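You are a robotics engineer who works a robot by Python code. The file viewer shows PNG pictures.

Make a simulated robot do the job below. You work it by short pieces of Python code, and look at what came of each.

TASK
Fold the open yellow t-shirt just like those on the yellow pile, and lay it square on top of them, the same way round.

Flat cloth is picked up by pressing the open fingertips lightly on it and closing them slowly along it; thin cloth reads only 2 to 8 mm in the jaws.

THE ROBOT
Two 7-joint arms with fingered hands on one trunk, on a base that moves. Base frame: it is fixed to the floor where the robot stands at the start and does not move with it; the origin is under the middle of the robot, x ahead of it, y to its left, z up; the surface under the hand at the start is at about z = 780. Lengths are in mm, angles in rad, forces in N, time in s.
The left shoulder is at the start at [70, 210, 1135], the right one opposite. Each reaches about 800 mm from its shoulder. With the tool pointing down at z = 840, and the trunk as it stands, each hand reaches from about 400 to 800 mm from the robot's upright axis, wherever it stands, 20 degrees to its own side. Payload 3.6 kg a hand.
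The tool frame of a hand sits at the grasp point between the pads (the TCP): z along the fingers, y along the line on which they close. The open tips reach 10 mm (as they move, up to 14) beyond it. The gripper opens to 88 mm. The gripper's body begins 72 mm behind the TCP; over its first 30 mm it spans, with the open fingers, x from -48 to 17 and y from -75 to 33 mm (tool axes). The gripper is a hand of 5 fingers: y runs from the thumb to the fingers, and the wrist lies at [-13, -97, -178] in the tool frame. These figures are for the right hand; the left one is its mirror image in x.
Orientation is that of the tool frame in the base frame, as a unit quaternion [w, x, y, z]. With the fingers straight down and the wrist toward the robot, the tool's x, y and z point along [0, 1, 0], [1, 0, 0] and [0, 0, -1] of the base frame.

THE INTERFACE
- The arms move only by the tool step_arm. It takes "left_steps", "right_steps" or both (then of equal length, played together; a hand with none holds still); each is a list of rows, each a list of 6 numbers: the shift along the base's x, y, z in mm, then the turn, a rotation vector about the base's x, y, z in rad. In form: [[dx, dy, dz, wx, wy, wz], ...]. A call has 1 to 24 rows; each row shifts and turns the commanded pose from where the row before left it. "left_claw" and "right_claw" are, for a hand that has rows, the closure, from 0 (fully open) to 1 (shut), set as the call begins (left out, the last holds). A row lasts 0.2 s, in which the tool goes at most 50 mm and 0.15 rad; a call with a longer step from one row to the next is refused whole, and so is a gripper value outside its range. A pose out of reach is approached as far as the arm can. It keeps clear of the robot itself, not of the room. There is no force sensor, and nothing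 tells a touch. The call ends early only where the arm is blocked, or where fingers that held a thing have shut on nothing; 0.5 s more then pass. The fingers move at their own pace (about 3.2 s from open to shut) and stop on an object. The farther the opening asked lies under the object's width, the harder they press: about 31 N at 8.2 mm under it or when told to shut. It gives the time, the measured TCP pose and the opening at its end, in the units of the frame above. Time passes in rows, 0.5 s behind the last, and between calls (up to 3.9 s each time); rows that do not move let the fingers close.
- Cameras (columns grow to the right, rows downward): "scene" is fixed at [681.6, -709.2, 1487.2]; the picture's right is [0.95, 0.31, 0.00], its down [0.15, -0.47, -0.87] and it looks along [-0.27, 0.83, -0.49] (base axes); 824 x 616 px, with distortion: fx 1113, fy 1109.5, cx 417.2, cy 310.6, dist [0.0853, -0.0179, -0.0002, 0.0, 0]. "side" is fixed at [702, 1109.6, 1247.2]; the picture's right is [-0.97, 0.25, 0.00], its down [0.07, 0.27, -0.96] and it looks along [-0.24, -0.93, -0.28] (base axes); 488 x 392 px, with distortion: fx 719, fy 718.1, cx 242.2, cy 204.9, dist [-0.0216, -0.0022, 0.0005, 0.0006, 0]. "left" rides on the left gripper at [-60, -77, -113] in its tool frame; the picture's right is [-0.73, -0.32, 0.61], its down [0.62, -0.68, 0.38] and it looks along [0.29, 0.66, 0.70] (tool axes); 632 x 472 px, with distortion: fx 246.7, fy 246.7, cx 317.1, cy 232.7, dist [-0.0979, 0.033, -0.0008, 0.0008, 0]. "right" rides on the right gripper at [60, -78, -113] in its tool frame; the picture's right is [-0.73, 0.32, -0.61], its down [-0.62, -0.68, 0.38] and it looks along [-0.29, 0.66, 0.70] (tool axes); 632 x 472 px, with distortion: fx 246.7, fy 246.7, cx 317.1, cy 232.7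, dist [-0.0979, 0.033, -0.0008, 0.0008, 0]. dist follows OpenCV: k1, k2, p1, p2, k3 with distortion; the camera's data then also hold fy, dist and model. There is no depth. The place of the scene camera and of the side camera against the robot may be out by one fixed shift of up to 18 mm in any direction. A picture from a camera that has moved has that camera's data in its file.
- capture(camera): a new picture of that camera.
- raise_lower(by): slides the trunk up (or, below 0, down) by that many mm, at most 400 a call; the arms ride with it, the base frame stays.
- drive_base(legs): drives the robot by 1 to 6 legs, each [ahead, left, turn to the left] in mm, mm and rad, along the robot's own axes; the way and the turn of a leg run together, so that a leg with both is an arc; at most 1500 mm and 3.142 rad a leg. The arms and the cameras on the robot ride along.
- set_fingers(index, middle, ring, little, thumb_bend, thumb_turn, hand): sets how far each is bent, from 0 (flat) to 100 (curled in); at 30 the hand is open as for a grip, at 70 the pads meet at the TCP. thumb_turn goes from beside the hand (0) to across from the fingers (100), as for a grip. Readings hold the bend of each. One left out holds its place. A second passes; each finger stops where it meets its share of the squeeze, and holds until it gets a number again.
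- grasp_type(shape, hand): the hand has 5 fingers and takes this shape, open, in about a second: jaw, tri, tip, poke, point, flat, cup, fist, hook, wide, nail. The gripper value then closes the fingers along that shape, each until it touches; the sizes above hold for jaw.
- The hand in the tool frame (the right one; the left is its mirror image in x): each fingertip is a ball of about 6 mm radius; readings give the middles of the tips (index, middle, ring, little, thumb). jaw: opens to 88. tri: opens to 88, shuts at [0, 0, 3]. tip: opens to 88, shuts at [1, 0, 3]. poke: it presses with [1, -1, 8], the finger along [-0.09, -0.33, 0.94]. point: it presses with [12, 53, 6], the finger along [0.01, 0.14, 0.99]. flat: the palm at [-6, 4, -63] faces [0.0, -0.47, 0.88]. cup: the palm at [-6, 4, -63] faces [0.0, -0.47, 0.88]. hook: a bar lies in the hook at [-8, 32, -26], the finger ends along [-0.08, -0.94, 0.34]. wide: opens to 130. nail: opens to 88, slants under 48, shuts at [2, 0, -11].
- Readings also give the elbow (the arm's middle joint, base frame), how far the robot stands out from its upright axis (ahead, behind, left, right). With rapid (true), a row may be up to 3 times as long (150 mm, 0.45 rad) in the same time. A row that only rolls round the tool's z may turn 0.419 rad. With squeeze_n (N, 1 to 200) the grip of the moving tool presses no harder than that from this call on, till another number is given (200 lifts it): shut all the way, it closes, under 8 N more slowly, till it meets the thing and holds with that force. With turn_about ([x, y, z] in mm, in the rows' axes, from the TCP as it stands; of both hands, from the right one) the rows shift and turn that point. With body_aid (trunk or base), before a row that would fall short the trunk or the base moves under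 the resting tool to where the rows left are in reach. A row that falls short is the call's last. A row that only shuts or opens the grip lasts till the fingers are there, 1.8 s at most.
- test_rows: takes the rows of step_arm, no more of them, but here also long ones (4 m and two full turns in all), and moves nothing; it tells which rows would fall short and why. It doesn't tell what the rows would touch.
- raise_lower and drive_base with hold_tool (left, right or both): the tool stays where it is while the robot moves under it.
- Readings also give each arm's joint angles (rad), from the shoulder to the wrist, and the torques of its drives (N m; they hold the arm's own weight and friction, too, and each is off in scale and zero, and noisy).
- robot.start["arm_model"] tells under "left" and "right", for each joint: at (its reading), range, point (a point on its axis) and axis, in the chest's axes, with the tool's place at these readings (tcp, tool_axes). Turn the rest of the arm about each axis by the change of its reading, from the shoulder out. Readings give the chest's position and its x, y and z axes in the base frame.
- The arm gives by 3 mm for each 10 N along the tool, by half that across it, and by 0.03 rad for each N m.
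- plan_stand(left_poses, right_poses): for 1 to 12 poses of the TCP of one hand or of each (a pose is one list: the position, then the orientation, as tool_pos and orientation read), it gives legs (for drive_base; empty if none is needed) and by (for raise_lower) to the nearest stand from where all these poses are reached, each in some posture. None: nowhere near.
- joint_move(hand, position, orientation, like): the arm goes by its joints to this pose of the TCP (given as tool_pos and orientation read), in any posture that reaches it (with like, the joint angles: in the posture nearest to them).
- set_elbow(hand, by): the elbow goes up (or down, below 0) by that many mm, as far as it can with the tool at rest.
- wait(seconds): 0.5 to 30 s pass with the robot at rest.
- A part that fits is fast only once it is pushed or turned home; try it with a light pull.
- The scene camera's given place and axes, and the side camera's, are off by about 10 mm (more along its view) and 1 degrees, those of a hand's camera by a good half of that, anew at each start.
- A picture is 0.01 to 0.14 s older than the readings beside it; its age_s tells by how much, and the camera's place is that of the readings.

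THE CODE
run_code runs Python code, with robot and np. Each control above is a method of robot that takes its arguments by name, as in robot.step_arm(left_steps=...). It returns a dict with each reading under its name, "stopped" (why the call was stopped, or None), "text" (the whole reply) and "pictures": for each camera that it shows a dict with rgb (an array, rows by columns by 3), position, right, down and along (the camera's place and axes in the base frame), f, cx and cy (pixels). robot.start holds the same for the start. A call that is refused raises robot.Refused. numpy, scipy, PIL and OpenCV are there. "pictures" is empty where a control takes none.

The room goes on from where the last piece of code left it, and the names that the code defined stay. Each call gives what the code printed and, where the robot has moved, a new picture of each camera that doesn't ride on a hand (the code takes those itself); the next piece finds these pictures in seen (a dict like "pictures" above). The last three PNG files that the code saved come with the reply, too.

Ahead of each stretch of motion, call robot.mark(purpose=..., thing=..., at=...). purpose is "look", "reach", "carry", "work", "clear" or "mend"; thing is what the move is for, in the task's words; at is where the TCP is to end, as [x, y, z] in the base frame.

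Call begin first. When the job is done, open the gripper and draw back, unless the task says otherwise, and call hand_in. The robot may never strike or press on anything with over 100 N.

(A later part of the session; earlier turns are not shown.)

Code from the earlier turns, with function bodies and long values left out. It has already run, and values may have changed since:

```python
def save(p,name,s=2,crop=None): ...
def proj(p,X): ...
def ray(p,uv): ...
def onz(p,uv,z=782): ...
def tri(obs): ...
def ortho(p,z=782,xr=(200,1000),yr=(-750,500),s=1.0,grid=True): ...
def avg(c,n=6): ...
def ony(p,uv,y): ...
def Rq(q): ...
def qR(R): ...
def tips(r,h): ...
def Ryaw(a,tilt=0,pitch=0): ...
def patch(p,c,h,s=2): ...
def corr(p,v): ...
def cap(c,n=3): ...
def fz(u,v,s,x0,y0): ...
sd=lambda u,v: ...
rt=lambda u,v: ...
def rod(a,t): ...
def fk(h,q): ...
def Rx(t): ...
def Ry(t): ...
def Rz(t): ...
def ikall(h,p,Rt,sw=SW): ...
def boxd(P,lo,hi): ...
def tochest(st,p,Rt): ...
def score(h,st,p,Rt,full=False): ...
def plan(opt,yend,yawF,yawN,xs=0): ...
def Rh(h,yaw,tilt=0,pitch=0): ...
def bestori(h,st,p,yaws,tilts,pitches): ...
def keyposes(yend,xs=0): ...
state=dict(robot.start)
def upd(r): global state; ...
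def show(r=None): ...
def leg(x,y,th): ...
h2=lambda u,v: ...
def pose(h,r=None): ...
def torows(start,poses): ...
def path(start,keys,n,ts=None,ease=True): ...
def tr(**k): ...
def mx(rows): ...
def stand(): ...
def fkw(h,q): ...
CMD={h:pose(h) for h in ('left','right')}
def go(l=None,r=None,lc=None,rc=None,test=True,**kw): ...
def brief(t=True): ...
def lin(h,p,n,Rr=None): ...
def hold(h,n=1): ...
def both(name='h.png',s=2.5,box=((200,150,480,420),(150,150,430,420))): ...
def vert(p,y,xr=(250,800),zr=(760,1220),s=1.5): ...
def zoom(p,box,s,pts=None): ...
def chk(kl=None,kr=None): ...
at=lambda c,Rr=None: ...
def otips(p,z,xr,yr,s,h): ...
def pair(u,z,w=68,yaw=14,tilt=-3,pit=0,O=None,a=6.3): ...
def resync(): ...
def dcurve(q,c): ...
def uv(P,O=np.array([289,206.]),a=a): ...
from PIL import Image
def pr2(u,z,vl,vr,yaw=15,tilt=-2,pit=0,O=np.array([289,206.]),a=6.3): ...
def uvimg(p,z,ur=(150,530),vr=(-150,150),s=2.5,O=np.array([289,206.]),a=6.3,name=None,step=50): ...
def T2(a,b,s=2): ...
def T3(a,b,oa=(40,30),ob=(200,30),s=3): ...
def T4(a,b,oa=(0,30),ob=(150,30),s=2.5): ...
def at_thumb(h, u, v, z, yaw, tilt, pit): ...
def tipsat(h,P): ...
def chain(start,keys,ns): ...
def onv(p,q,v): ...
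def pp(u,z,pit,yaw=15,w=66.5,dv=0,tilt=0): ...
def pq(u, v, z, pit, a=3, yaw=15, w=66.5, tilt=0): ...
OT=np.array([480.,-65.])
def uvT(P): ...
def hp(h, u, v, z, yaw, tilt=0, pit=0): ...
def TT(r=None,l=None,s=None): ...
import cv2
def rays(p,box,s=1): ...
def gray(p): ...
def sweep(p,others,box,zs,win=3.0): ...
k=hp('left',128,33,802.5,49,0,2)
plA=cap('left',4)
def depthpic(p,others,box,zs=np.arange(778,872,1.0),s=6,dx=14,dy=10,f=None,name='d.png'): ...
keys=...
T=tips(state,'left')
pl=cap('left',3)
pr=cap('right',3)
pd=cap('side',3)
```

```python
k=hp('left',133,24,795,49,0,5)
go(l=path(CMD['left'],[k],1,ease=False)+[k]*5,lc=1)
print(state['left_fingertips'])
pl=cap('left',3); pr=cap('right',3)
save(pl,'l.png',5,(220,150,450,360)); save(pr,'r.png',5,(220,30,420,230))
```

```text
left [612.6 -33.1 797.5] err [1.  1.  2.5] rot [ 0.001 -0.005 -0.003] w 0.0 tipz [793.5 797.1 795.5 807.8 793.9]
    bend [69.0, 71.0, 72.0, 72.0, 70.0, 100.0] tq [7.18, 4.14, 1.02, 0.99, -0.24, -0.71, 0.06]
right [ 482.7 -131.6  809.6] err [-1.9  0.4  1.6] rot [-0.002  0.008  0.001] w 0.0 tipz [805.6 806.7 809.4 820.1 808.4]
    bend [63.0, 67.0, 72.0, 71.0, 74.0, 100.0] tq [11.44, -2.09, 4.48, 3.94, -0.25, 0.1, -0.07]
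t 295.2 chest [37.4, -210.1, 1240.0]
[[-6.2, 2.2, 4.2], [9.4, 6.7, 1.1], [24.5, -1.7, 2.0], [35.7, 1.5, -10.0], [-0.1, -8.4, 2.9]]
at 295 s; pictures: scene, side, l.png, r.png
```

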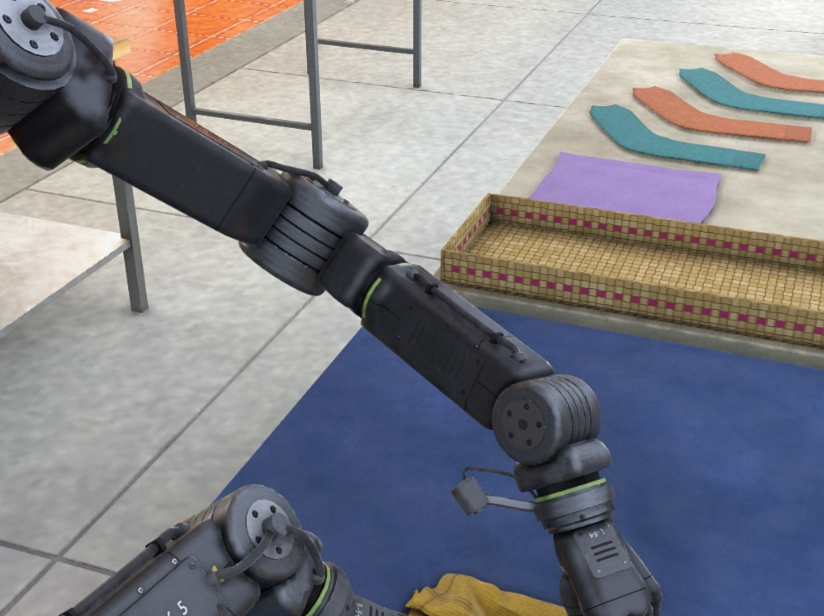

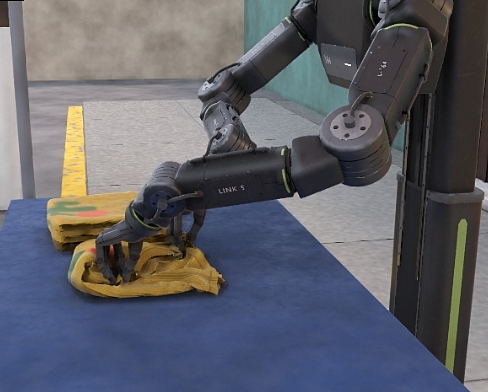

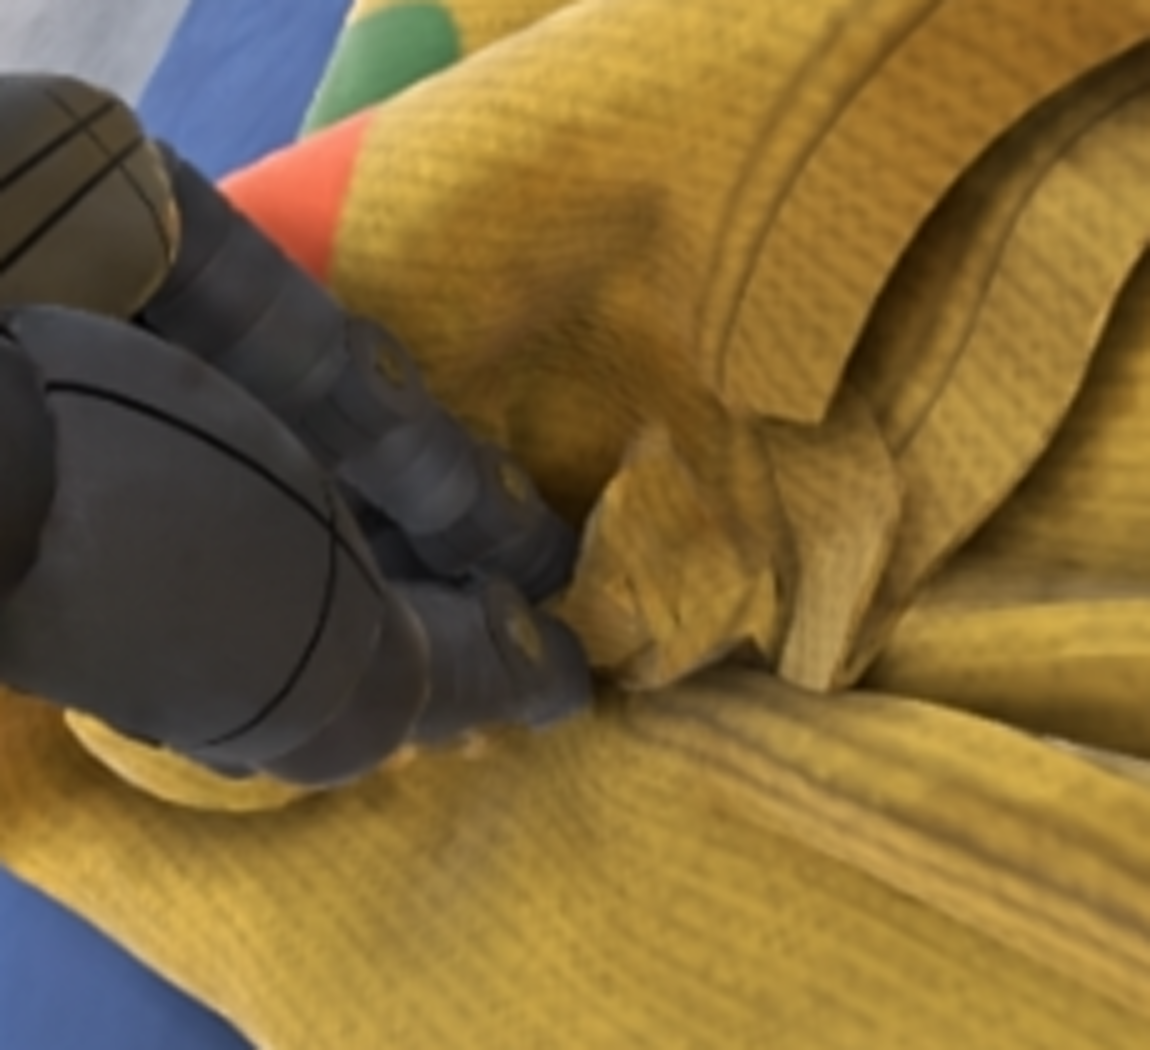

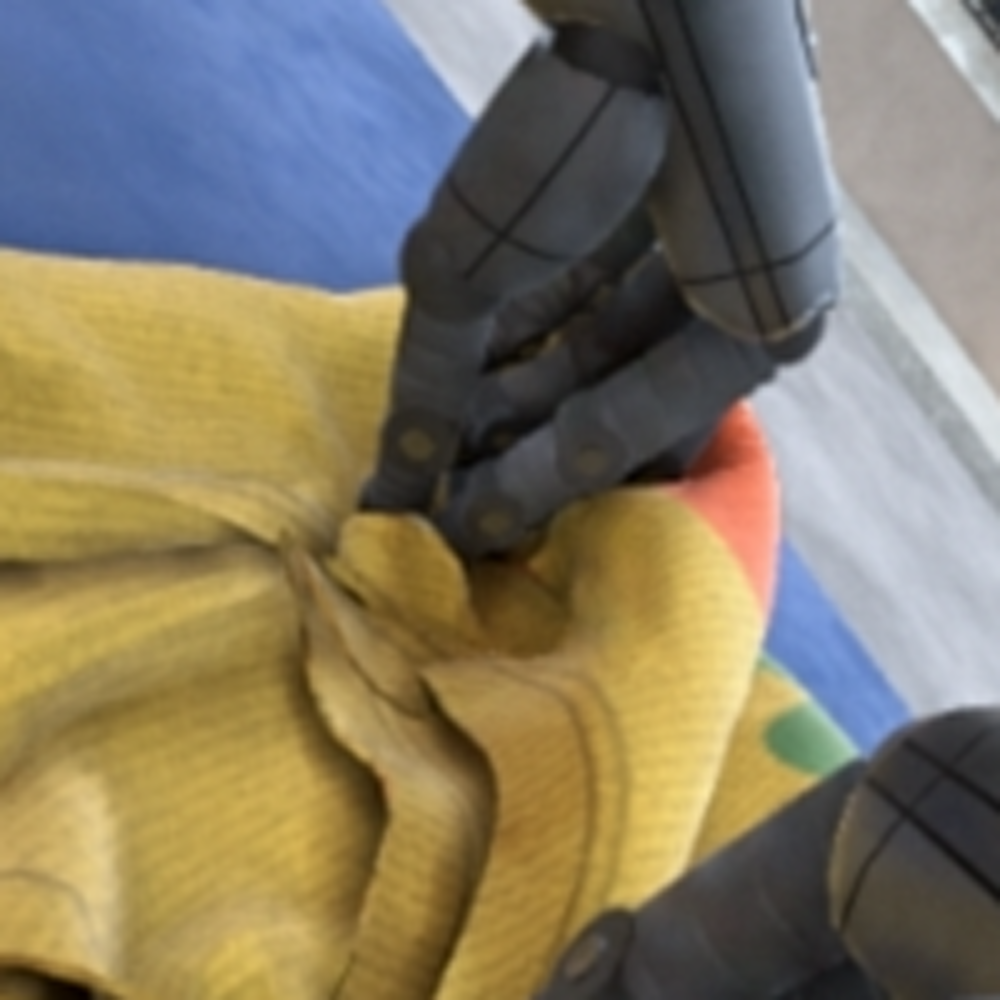

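```python
robot.mark(purpose='mend',thing='left shoulder of the yellow t-shirt',at=[570,-15,845])
keys=[hp('left',131,26,806,49,0,5),hp('left',118,34,824,46,0,5),hp('left',90,48,845,38,0,5)]
go(l=chain(CMD['left'],keys,[2,2,3]))
print(state['left_fingertips'])
pl=cap('left',3); pr=cap('right',3); pd=cap('side',3)
save(pl,'l.png',2); save(pr,'r.png',3,(40,0,440,330)); save(pd,'s.png',5,(30,170,250,320))
```

```text
left [567.3 -10.3 844.7] err [-0.1  2.1 -0.3] rot [ 0.003 -0.003 -0.003] w 0.0 tipz [840.7 842.6 843.4 854.9 841.3]
    bend [69.0, 71.0, 72.0, 72.0, 70.0, 100.0] tq [8.67, 4.55, 2.9, 2.38, 0.07, 0.7, 0.06]
right [ 482.9 -131.3  809.5] err [-1.7  0.7  1.5] rot [-0.002  0.008  0.001] w 0.0 tipz [805.5 806.6 809.3 820.  808.3]
    bend [63.0, 67.0, 72.0, 71.0, 74.0, 100.0] tq [11.19, -2.61, 4.9, 3.5, -0.36, 0.04, -0.06]
t 297.5 chest [37.8, -209.3, 1240.0]
[[-6.2, 2.2, 4.2], [7.6, 5.0, 2.6], [23.0, -2.2, 1.2], [36.1, 0.1, -10.1], [-0.4, -8.0, 2.7]]
at 298 s; pictures: scene, side, l.png, r.png, s.png
```

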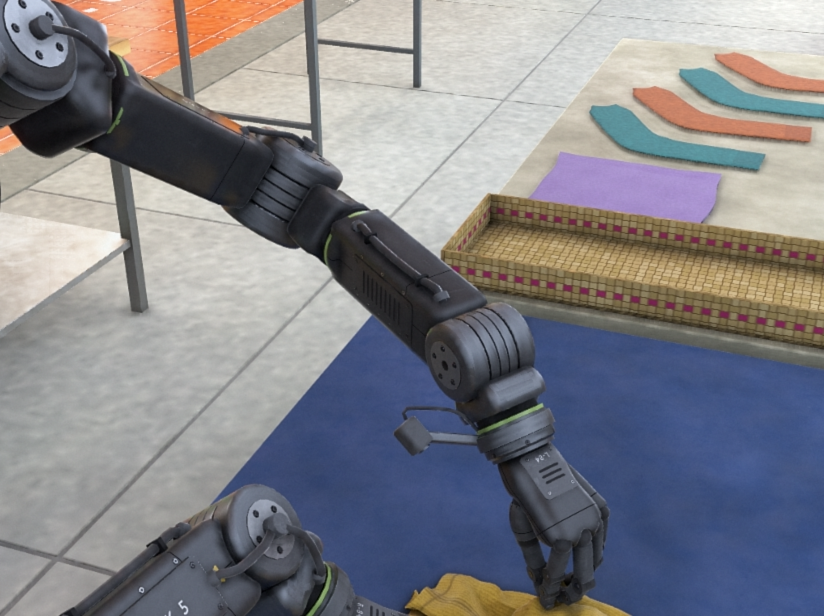

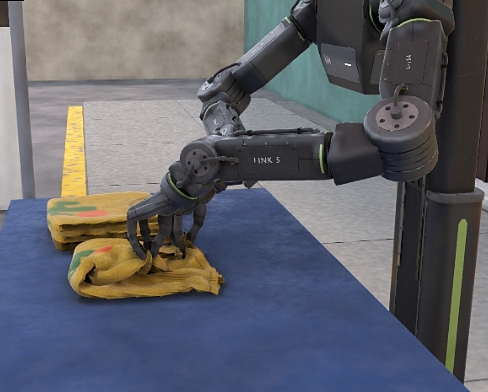

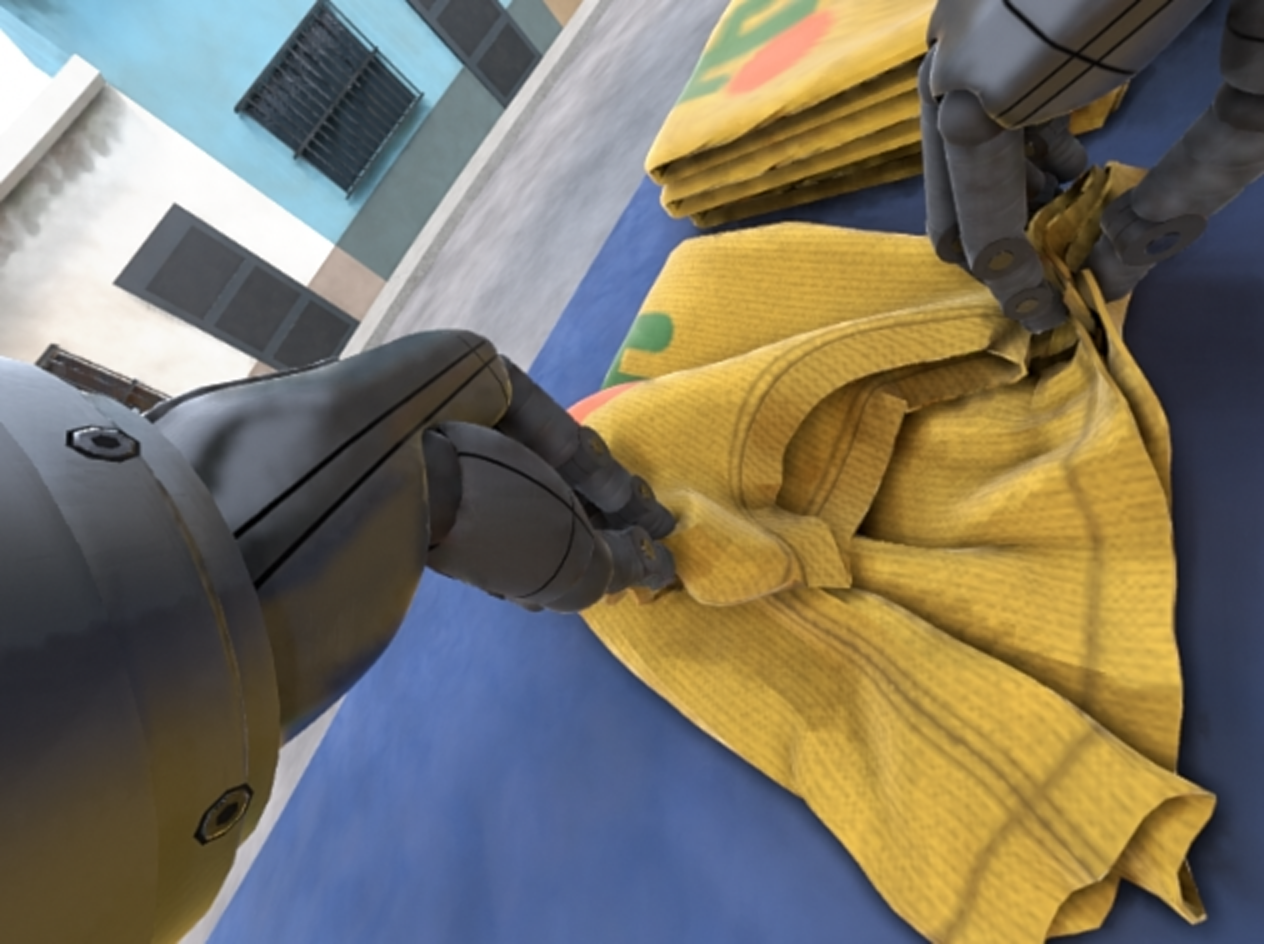

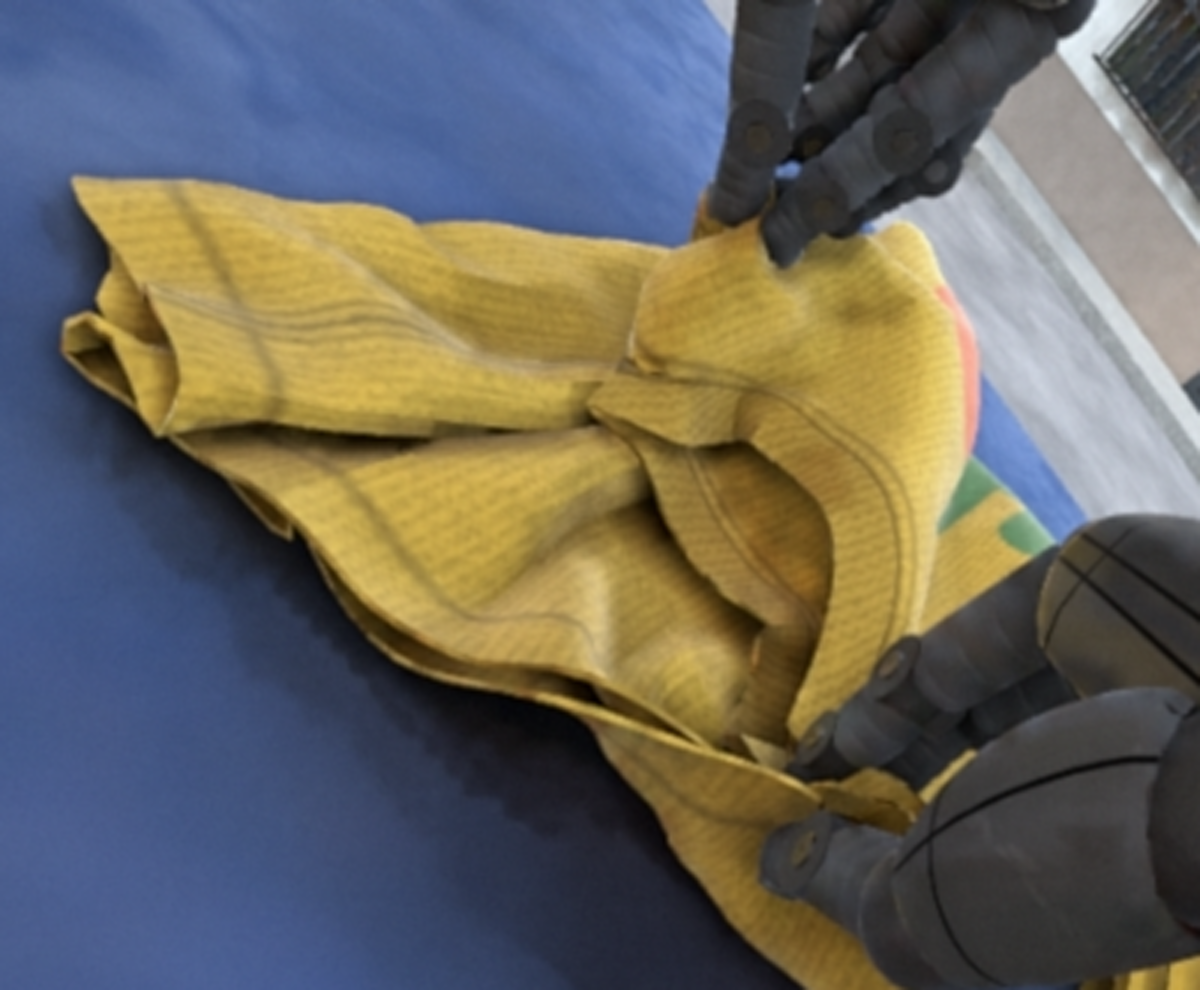

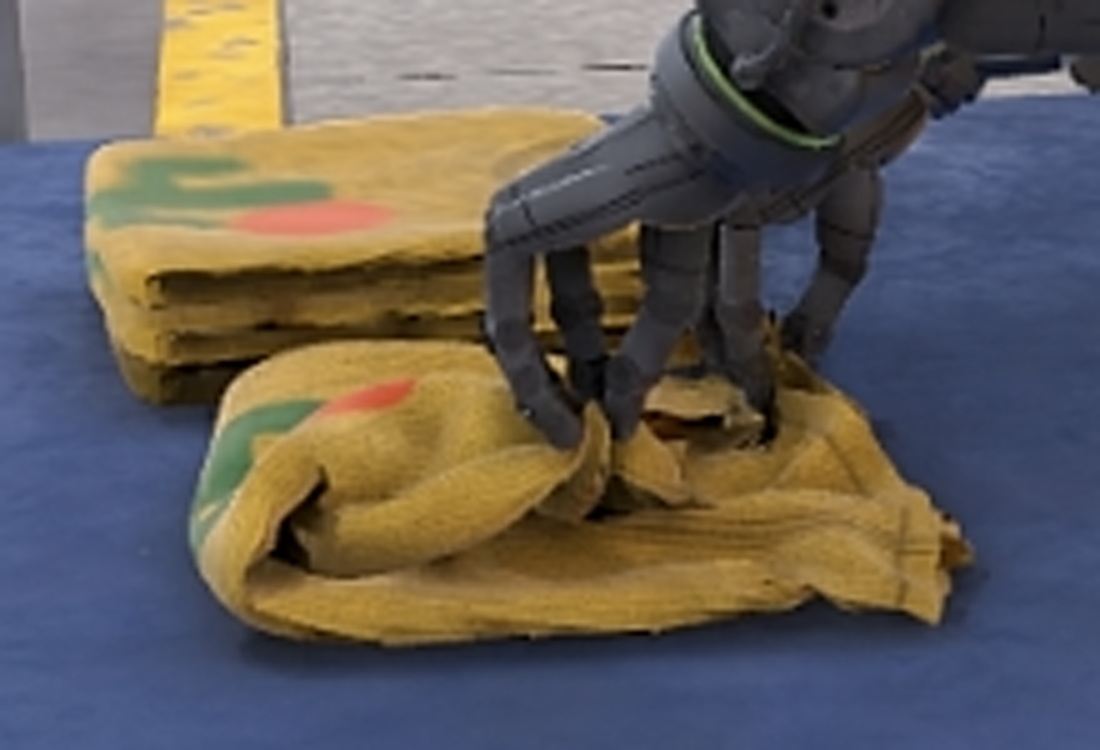

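```python
robot.mark(purpose='mend',thing='left shoulder of the yellow t-shirt',at=[480,8,842])
keys=[hp('left',48,62,858,24,0,5),hp('left',6,72,846,12,0,5)]
go(l=path(CMD['left'],keys,8))
pl=cap('left',3); pr=cap('right',3); pd=cap('side',3)
save(pl,'l.png',2); save(pr,'r.png',3,(40,0,440,330)); save(pd,'s.png',5,(30,170,250,320))
```

```text
left [481.6   8.9 846.1] err [-0.6  1.7  0.1] rot [-0.002 -0.001 -0.   ] w 0.0 tipz [842.1 845.3 844.6 856.1 843. ]
    bend [70.0, 71.0, 72.0, 72.0, 70.0, 100.0] tq [4.58, 4.63, 2.43, 3.14, -0.26, 0.38, 0.12]
right [ 482.7 -131.3  809.6] err [-1.9  0.7  1.6] rot [-0.002  0.008  0.001] w 0.0 tipz [805.6 806.7 809.4 820.1 808.4]
    bend [63.0, 67.0, 72.0, 71.0, 74.0, 100.0] tq [11.54, -2.64, 5.01, 3.73, -0.34, 0.2, 0.05]
t 299.9 chest [37.1, -209.3, 1239.4]
at 300 s; pictures: scene, side, l.png, r.png, s.png
```

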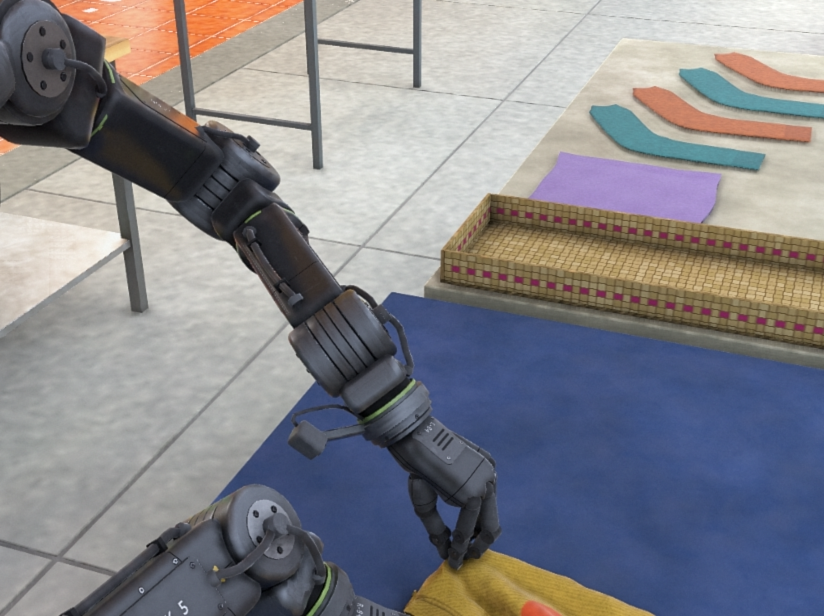

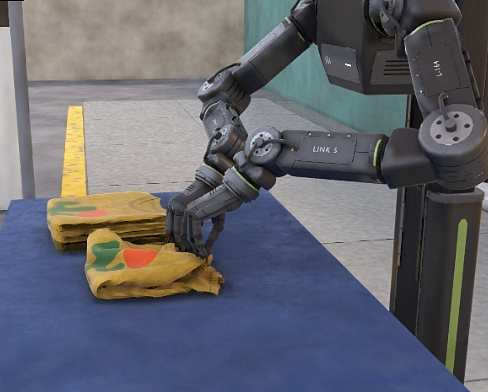

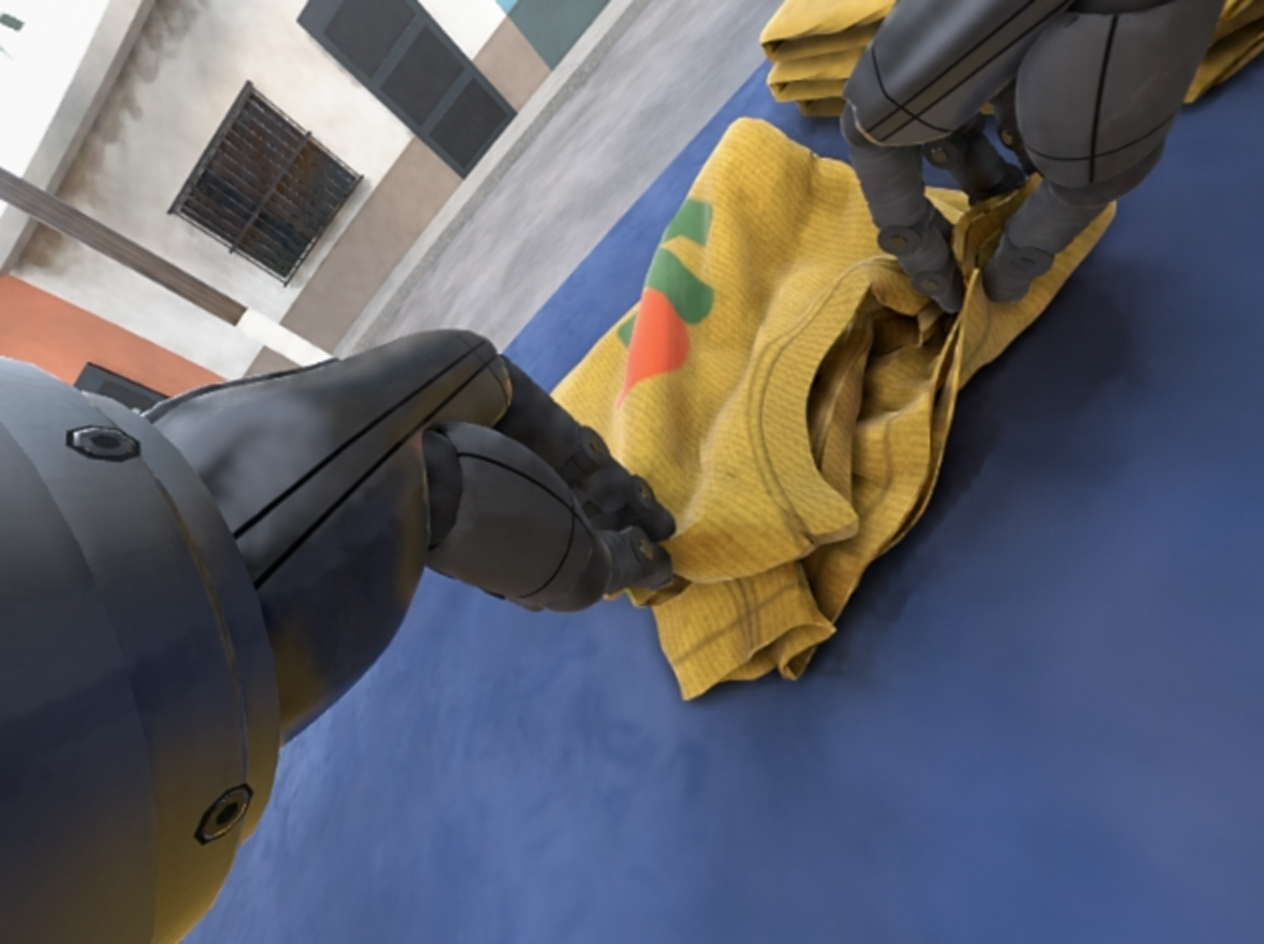

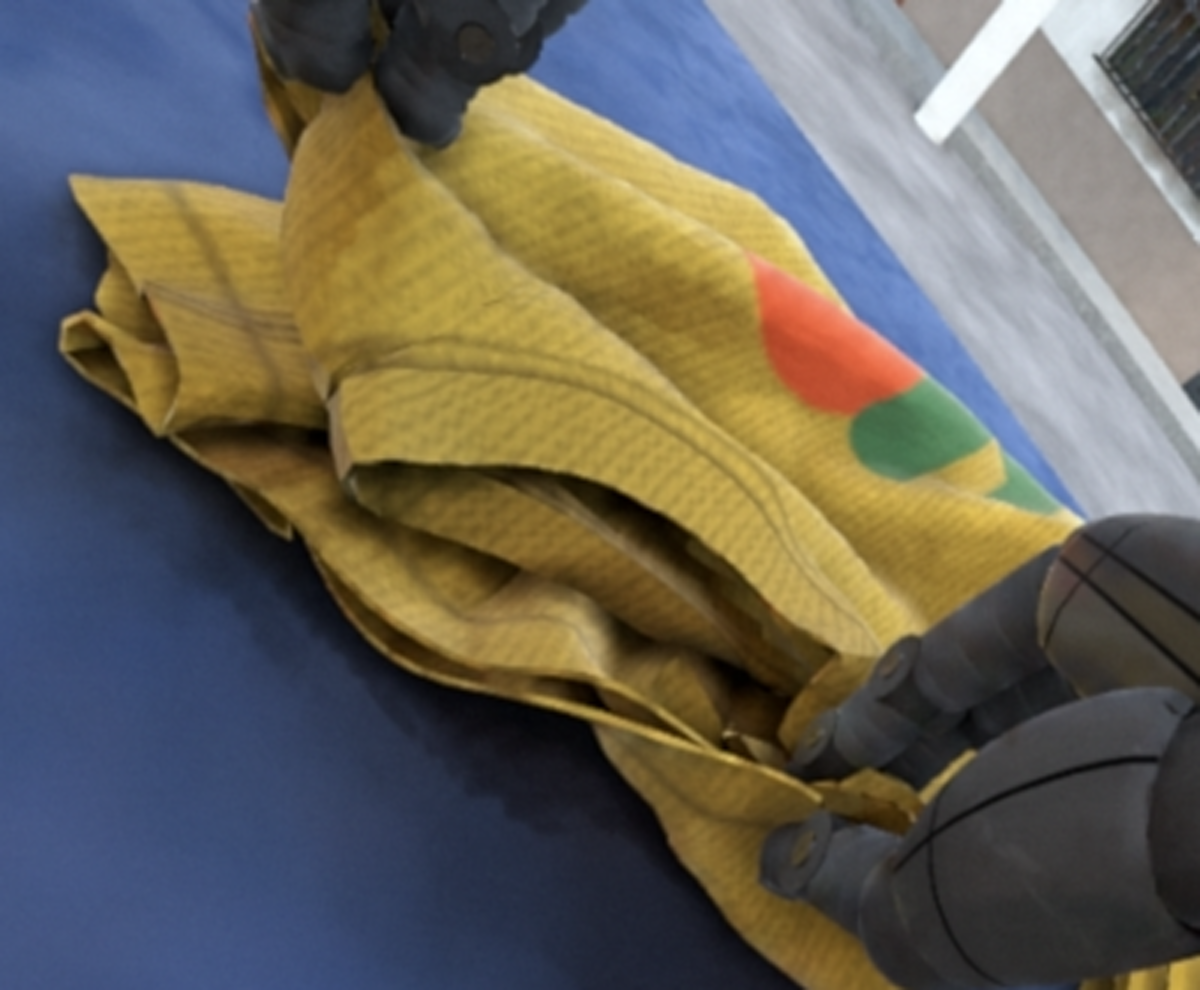

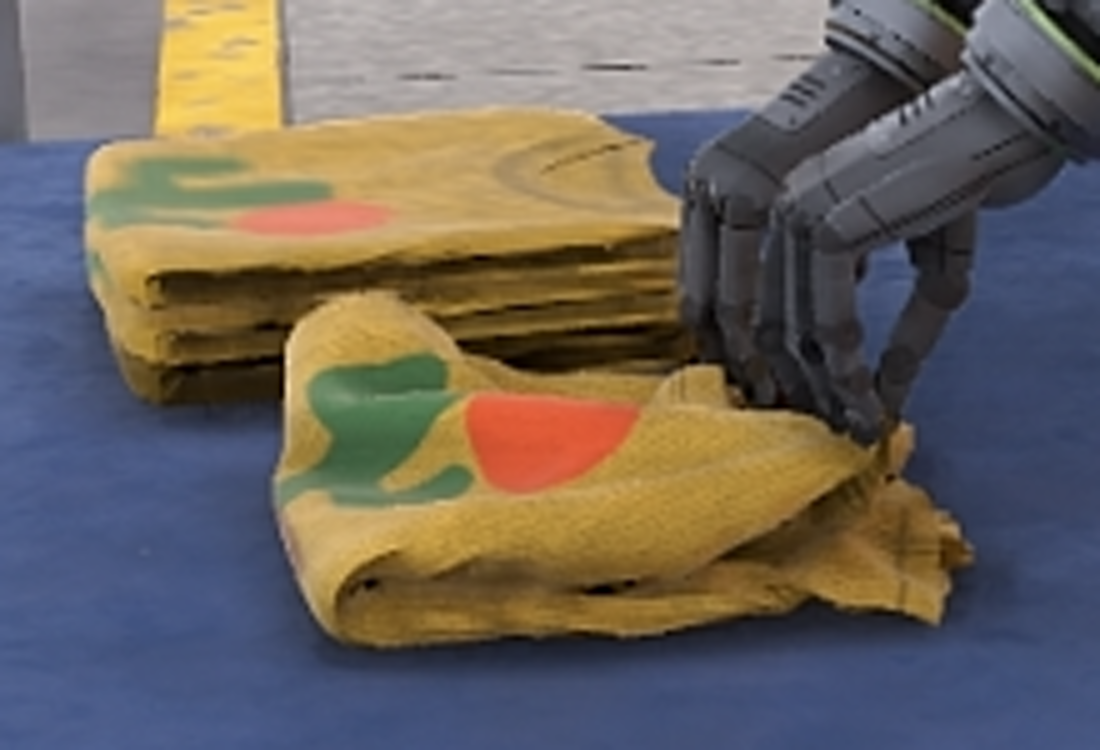

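```python
def TX(r=None,l=None,s=None):
    obs=[]
    if r is not None: obs.append((pr,(np.array(r)+.5)/3-.5+np.array([40,0])))
    if l is not None: obs.append((pl,(np.array(l)+.5)/2-.5))
    if s is not None: obs.append((pd,(np.array(s)+.5)/5-.5+np.array([30,170])))
    P=tri(obs); P=P[0] if isinstance(P,tuple) else P
    return np.round([*uvT(P),P[2]],1)
print('collar tip',TX((352,480),(858,532)))
print('hem left corner',TX((70,176),(686,699)))
print('hem seam',TX((165,435),(835,630)))
kw=dict(ur=(-60,260),vr=(-170,130),s=2.4,O=OT,a=3)
Image.fromarray(np.concatenate([uvimg(pl,790,**kw),uvimg(pl,820,**kw)],1)).save('o.png')
Image.fromarray(np.concatenate([uvimg(pd,785,**kw),uvimg(pr,800,**kw)],1)).save('o2.png')
```

```text
collar tip [-22.   28.1 809.8]
hem left corner [ -8.3 115.3 784.6]
hem seam [-30.6  55.6 791.3]
at 300 s; pictures: o.png, o2.png
```

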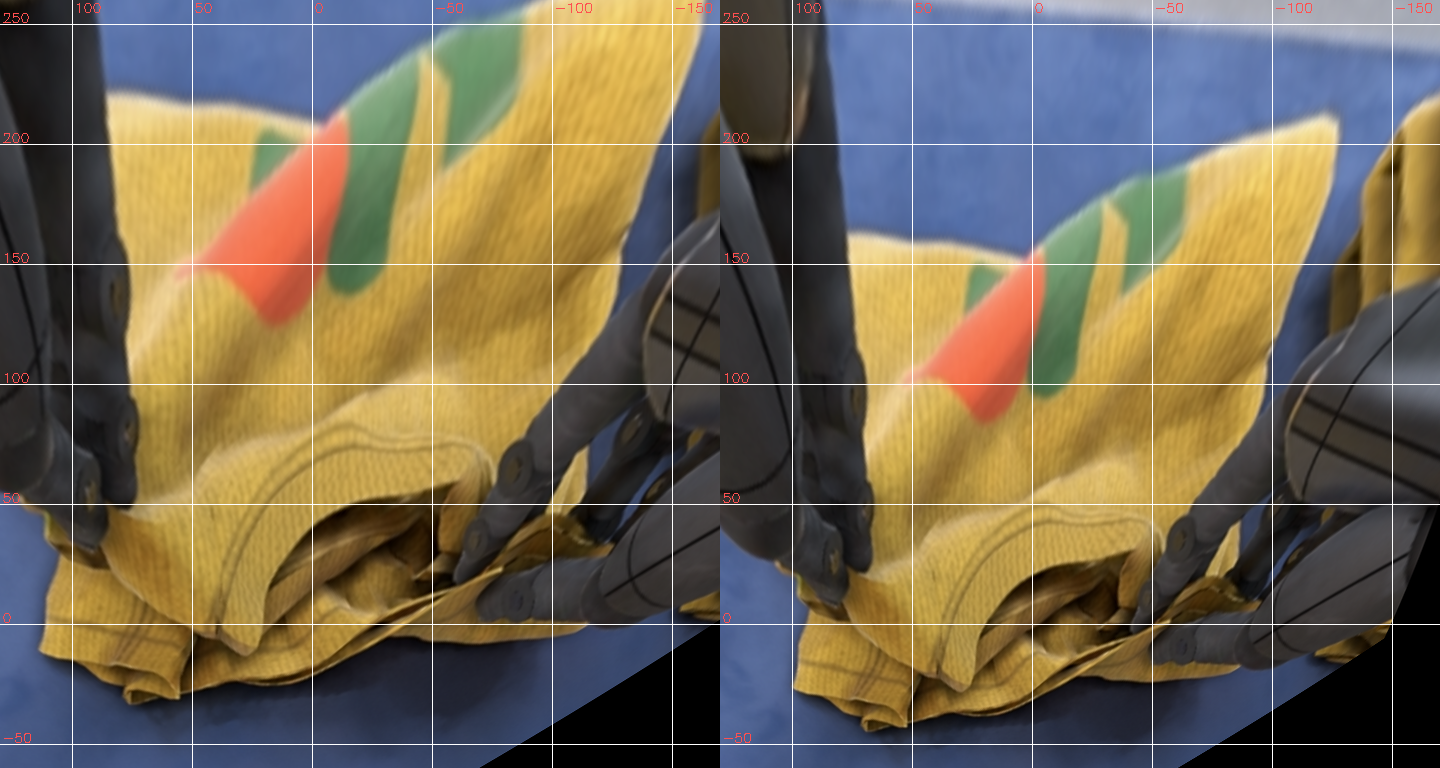

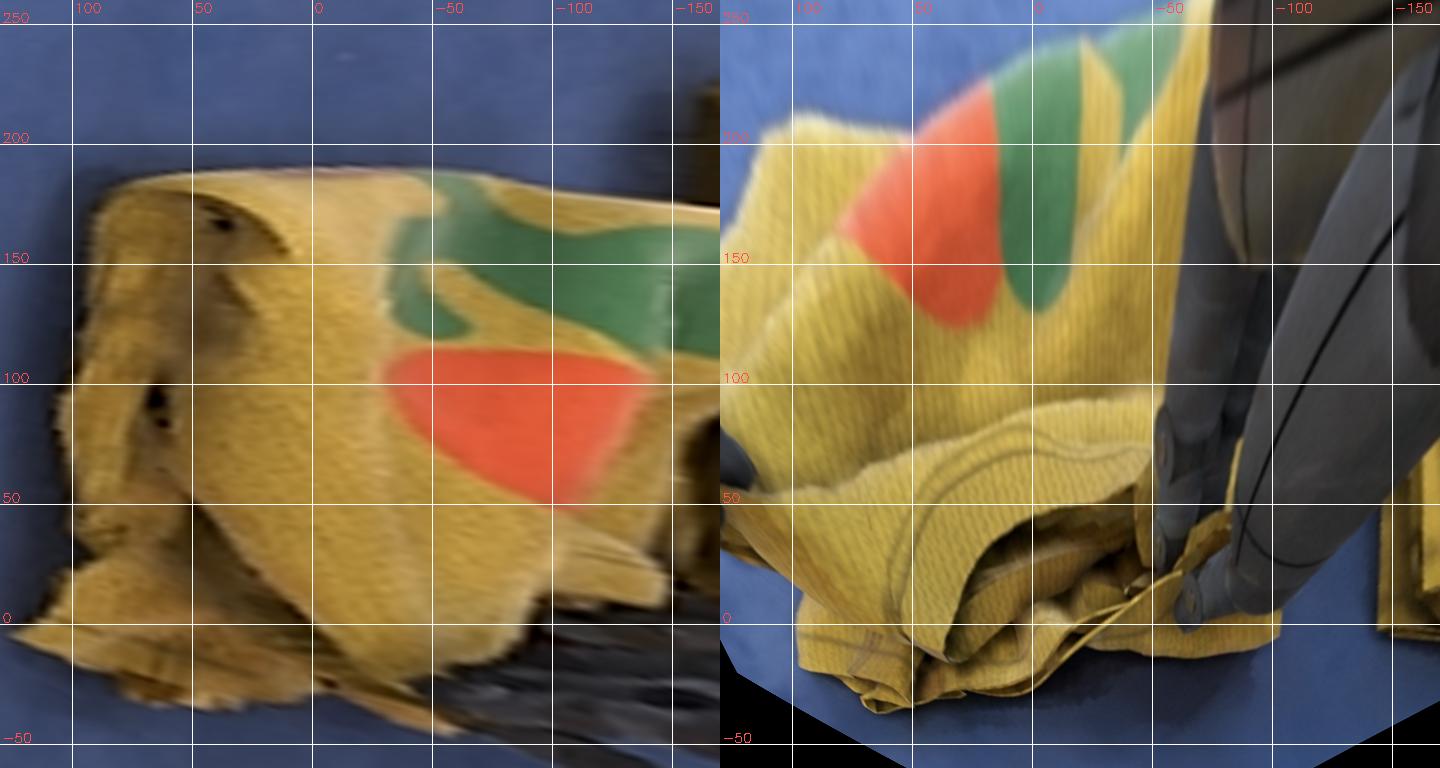

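```python
robot.mark(purpose='mend',thing='left shoulder of the yellow t-shirt',at=[482,20,799])
keys=[hp('left',1,96,832,10,0,3),hp('left',6,100,810,8,0,2),hp('left',8,99,799,8,0,2),hp('left',8,84,798.5,8,0,2)]
go(l=chain(CMD['left'],keys,[3,2,1,3]))
pl=cap('left',3); pr=cap('right',3); pd=cap('side',3)
save(pl,'l.png',2); save(pr,'r.png',3,(40,0,440,330)); save(pd,'s.png',5,(30,170,250,320))
```

```text
left [482.6  21.7 798.5] err [-1.   2.4  0. ] rot [ 0.003 -0.003 -0.   ] w 0.0 tipz [795.3 797.4 797.5 808.7 795.8]
    bend [70.0, 70.0, 72.0, 72.0, 70.0, 100.0] tq [4.95, 3.92, 1.64, 3.29, -0.07, 0.53, 0.12]
right [ 482.7 -131.2  809.5] err [-1.9  0.8  1.5] rot [-0.002  0.008  0.001] w 0.0 tipz [805.5 806.6 809.3 820.  808.3]
    bend [63.0, 67.0, 72.0, 71.0, 74.0, 100.0] tq [11.2, -2.76, 4.99, 3.83, -0.34, 0.07, 0.03]
t 302.3 chest [37.1, -209.2, 1239.4]
at 303 s; pictures: scene, side, l.png, r.png, s.png
```

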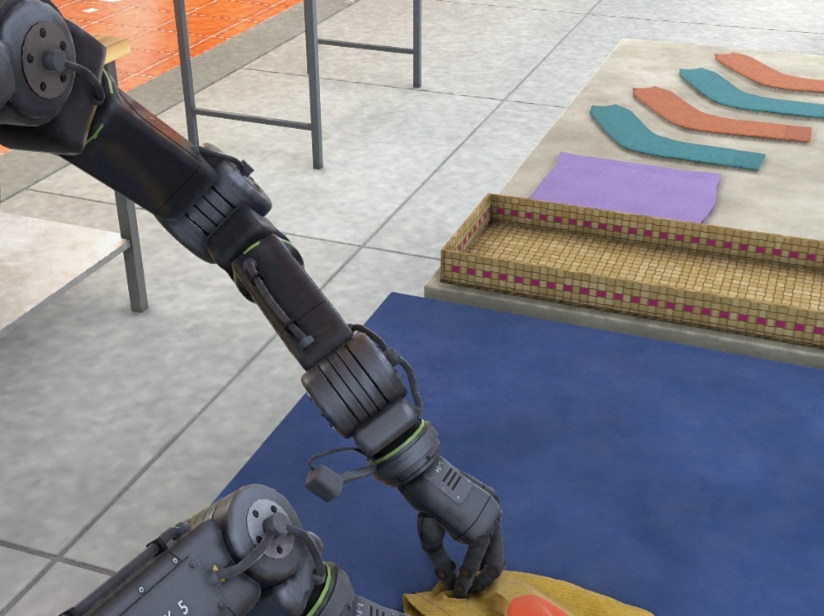

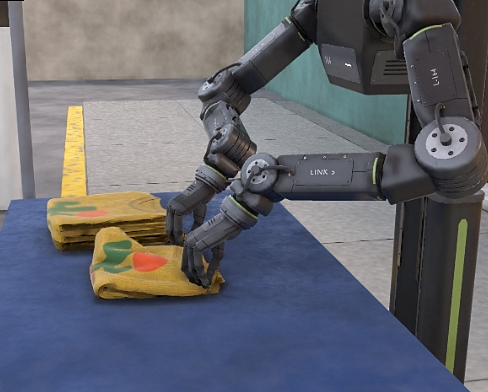

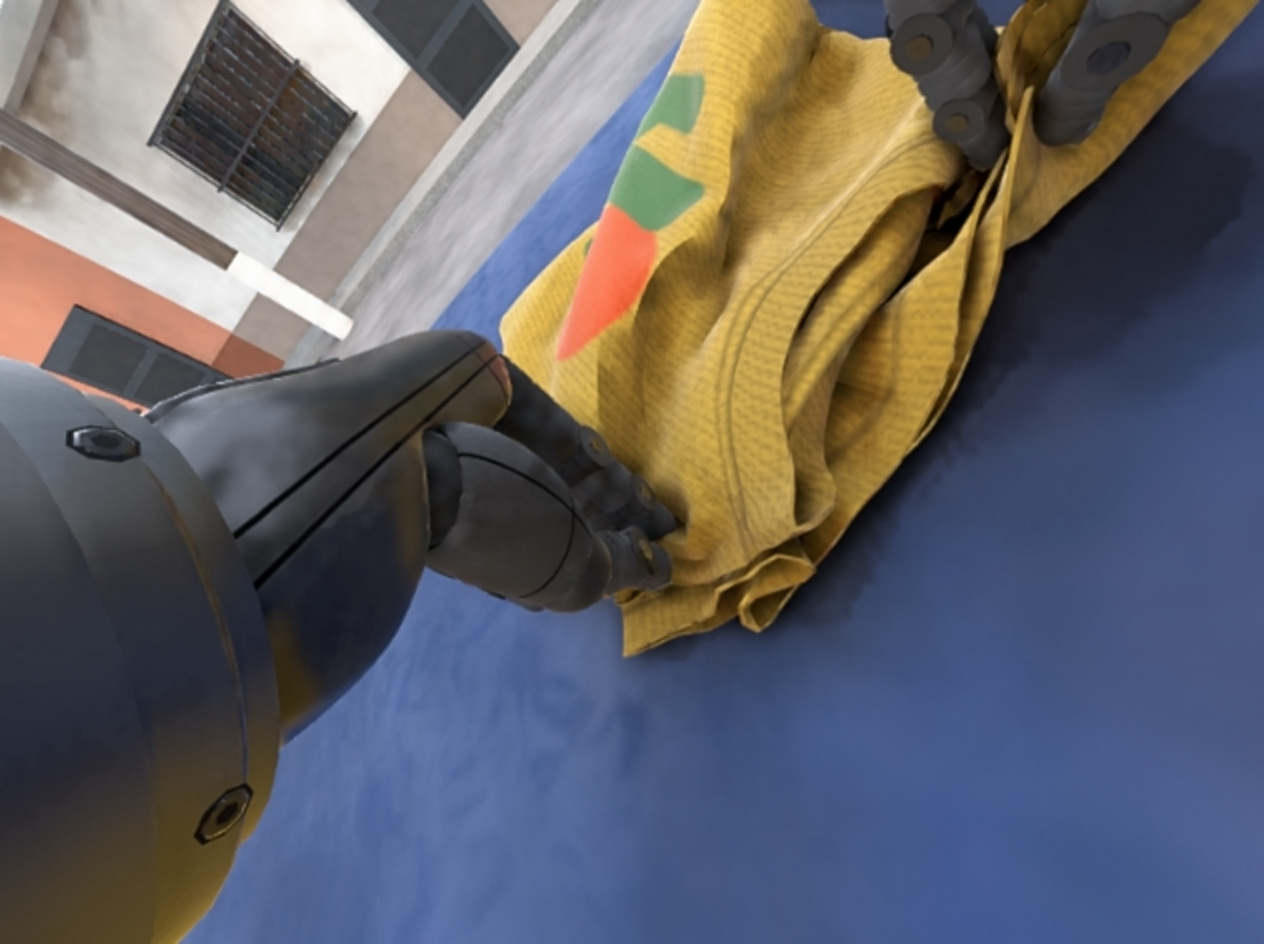

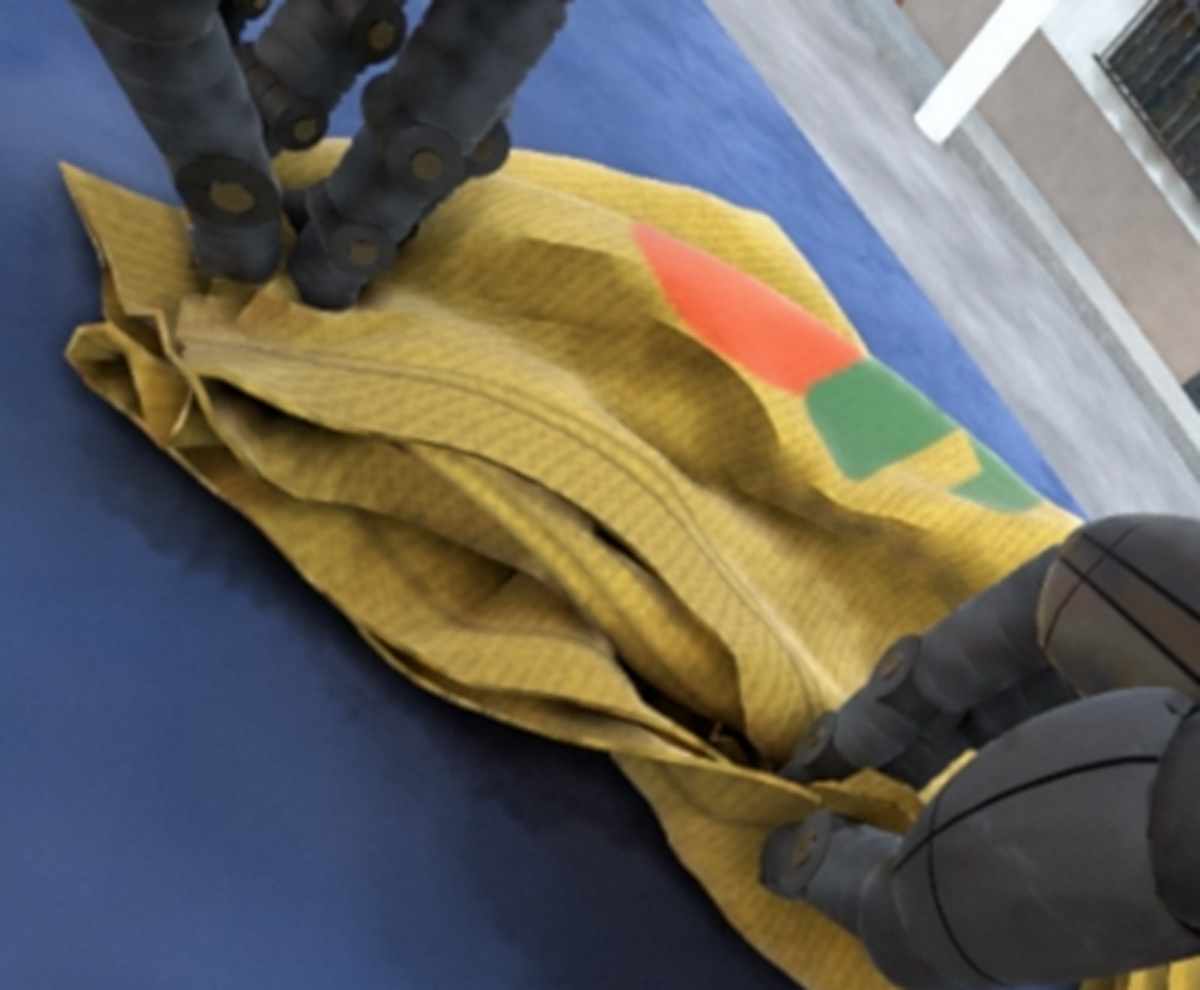

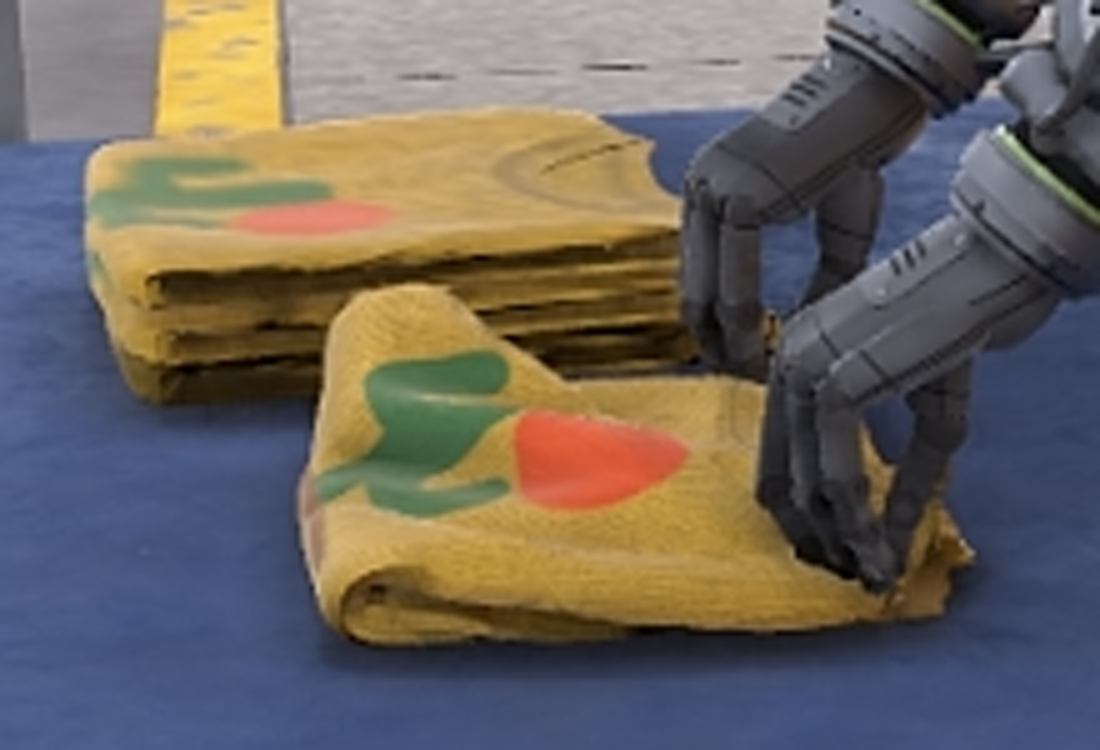

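```python
robot.mark(purpose='clear',thing='folded yellow t-shirt',at=[450,-67,880])
kl=[hp('left',6,84,800,8,0,2),hp('left',4,84,803,8,0,2),hp('left',2,84,815,9,0,2),hp('left',-25,82,880,12,0,0)]
kr=[hp('right',-9,-67,805,15,0,4),hp('right',-26,-68,802,15,0,2),hp('right',-36,-69,812,15,0,2),hp('right',-30,-80,880,12,0,0)]
go(l=chain(CMD['left'],kl,[2,3,1,3]),r=chain(CMD['right'],kr,[2,3,1,3]),lc=0.72,rc=0.6)
pl=cap('left',3); pr=cap('right',3); pd=cap('side',3)
save(pl,'l.png',2); save(pr,'r.png',2)
kw=dict(ur=(-70,240),vr=(-150,150),s=2.4,O=OT,a=3)
Image.fromarray(np.concatenate([uvimg(pl,797,**kw),uvimg(pr,797,**kw)],1)).save('o.png')
```

```text
left [450.   17.4 880.1] err [-0.7  1.8  0.1] rot [-0.003  0.    -0.   ] w 25.2 tipz [876.8 876.8 879.9 890.  878.5]
    bend [59.0, 59.0, 59.0, 58.0, 58.0, 100.0] tq [5.03, 5.54, 2.36, 2.88, -0.18, 0.45, 0.07]
right [ 452.8 -145.8  881.6] err [-1.4  0.7  1.6] rot [ 0.004  0.005 -0.001] w 36.0 tipz [878.5 877.4 881.5 892.4 880. ]
    bend [54.0, 54.0, 54.0, 54.0, 53.0, 100.0] tq [12.39, -1.69, 5.31, 2.38, -0.33, 0.02, 0.02]
t 305.8 chest [37.2, -209.2, 1238.7]
at 306 s; pictures: scene, side, l.png, r.png, o.png
```

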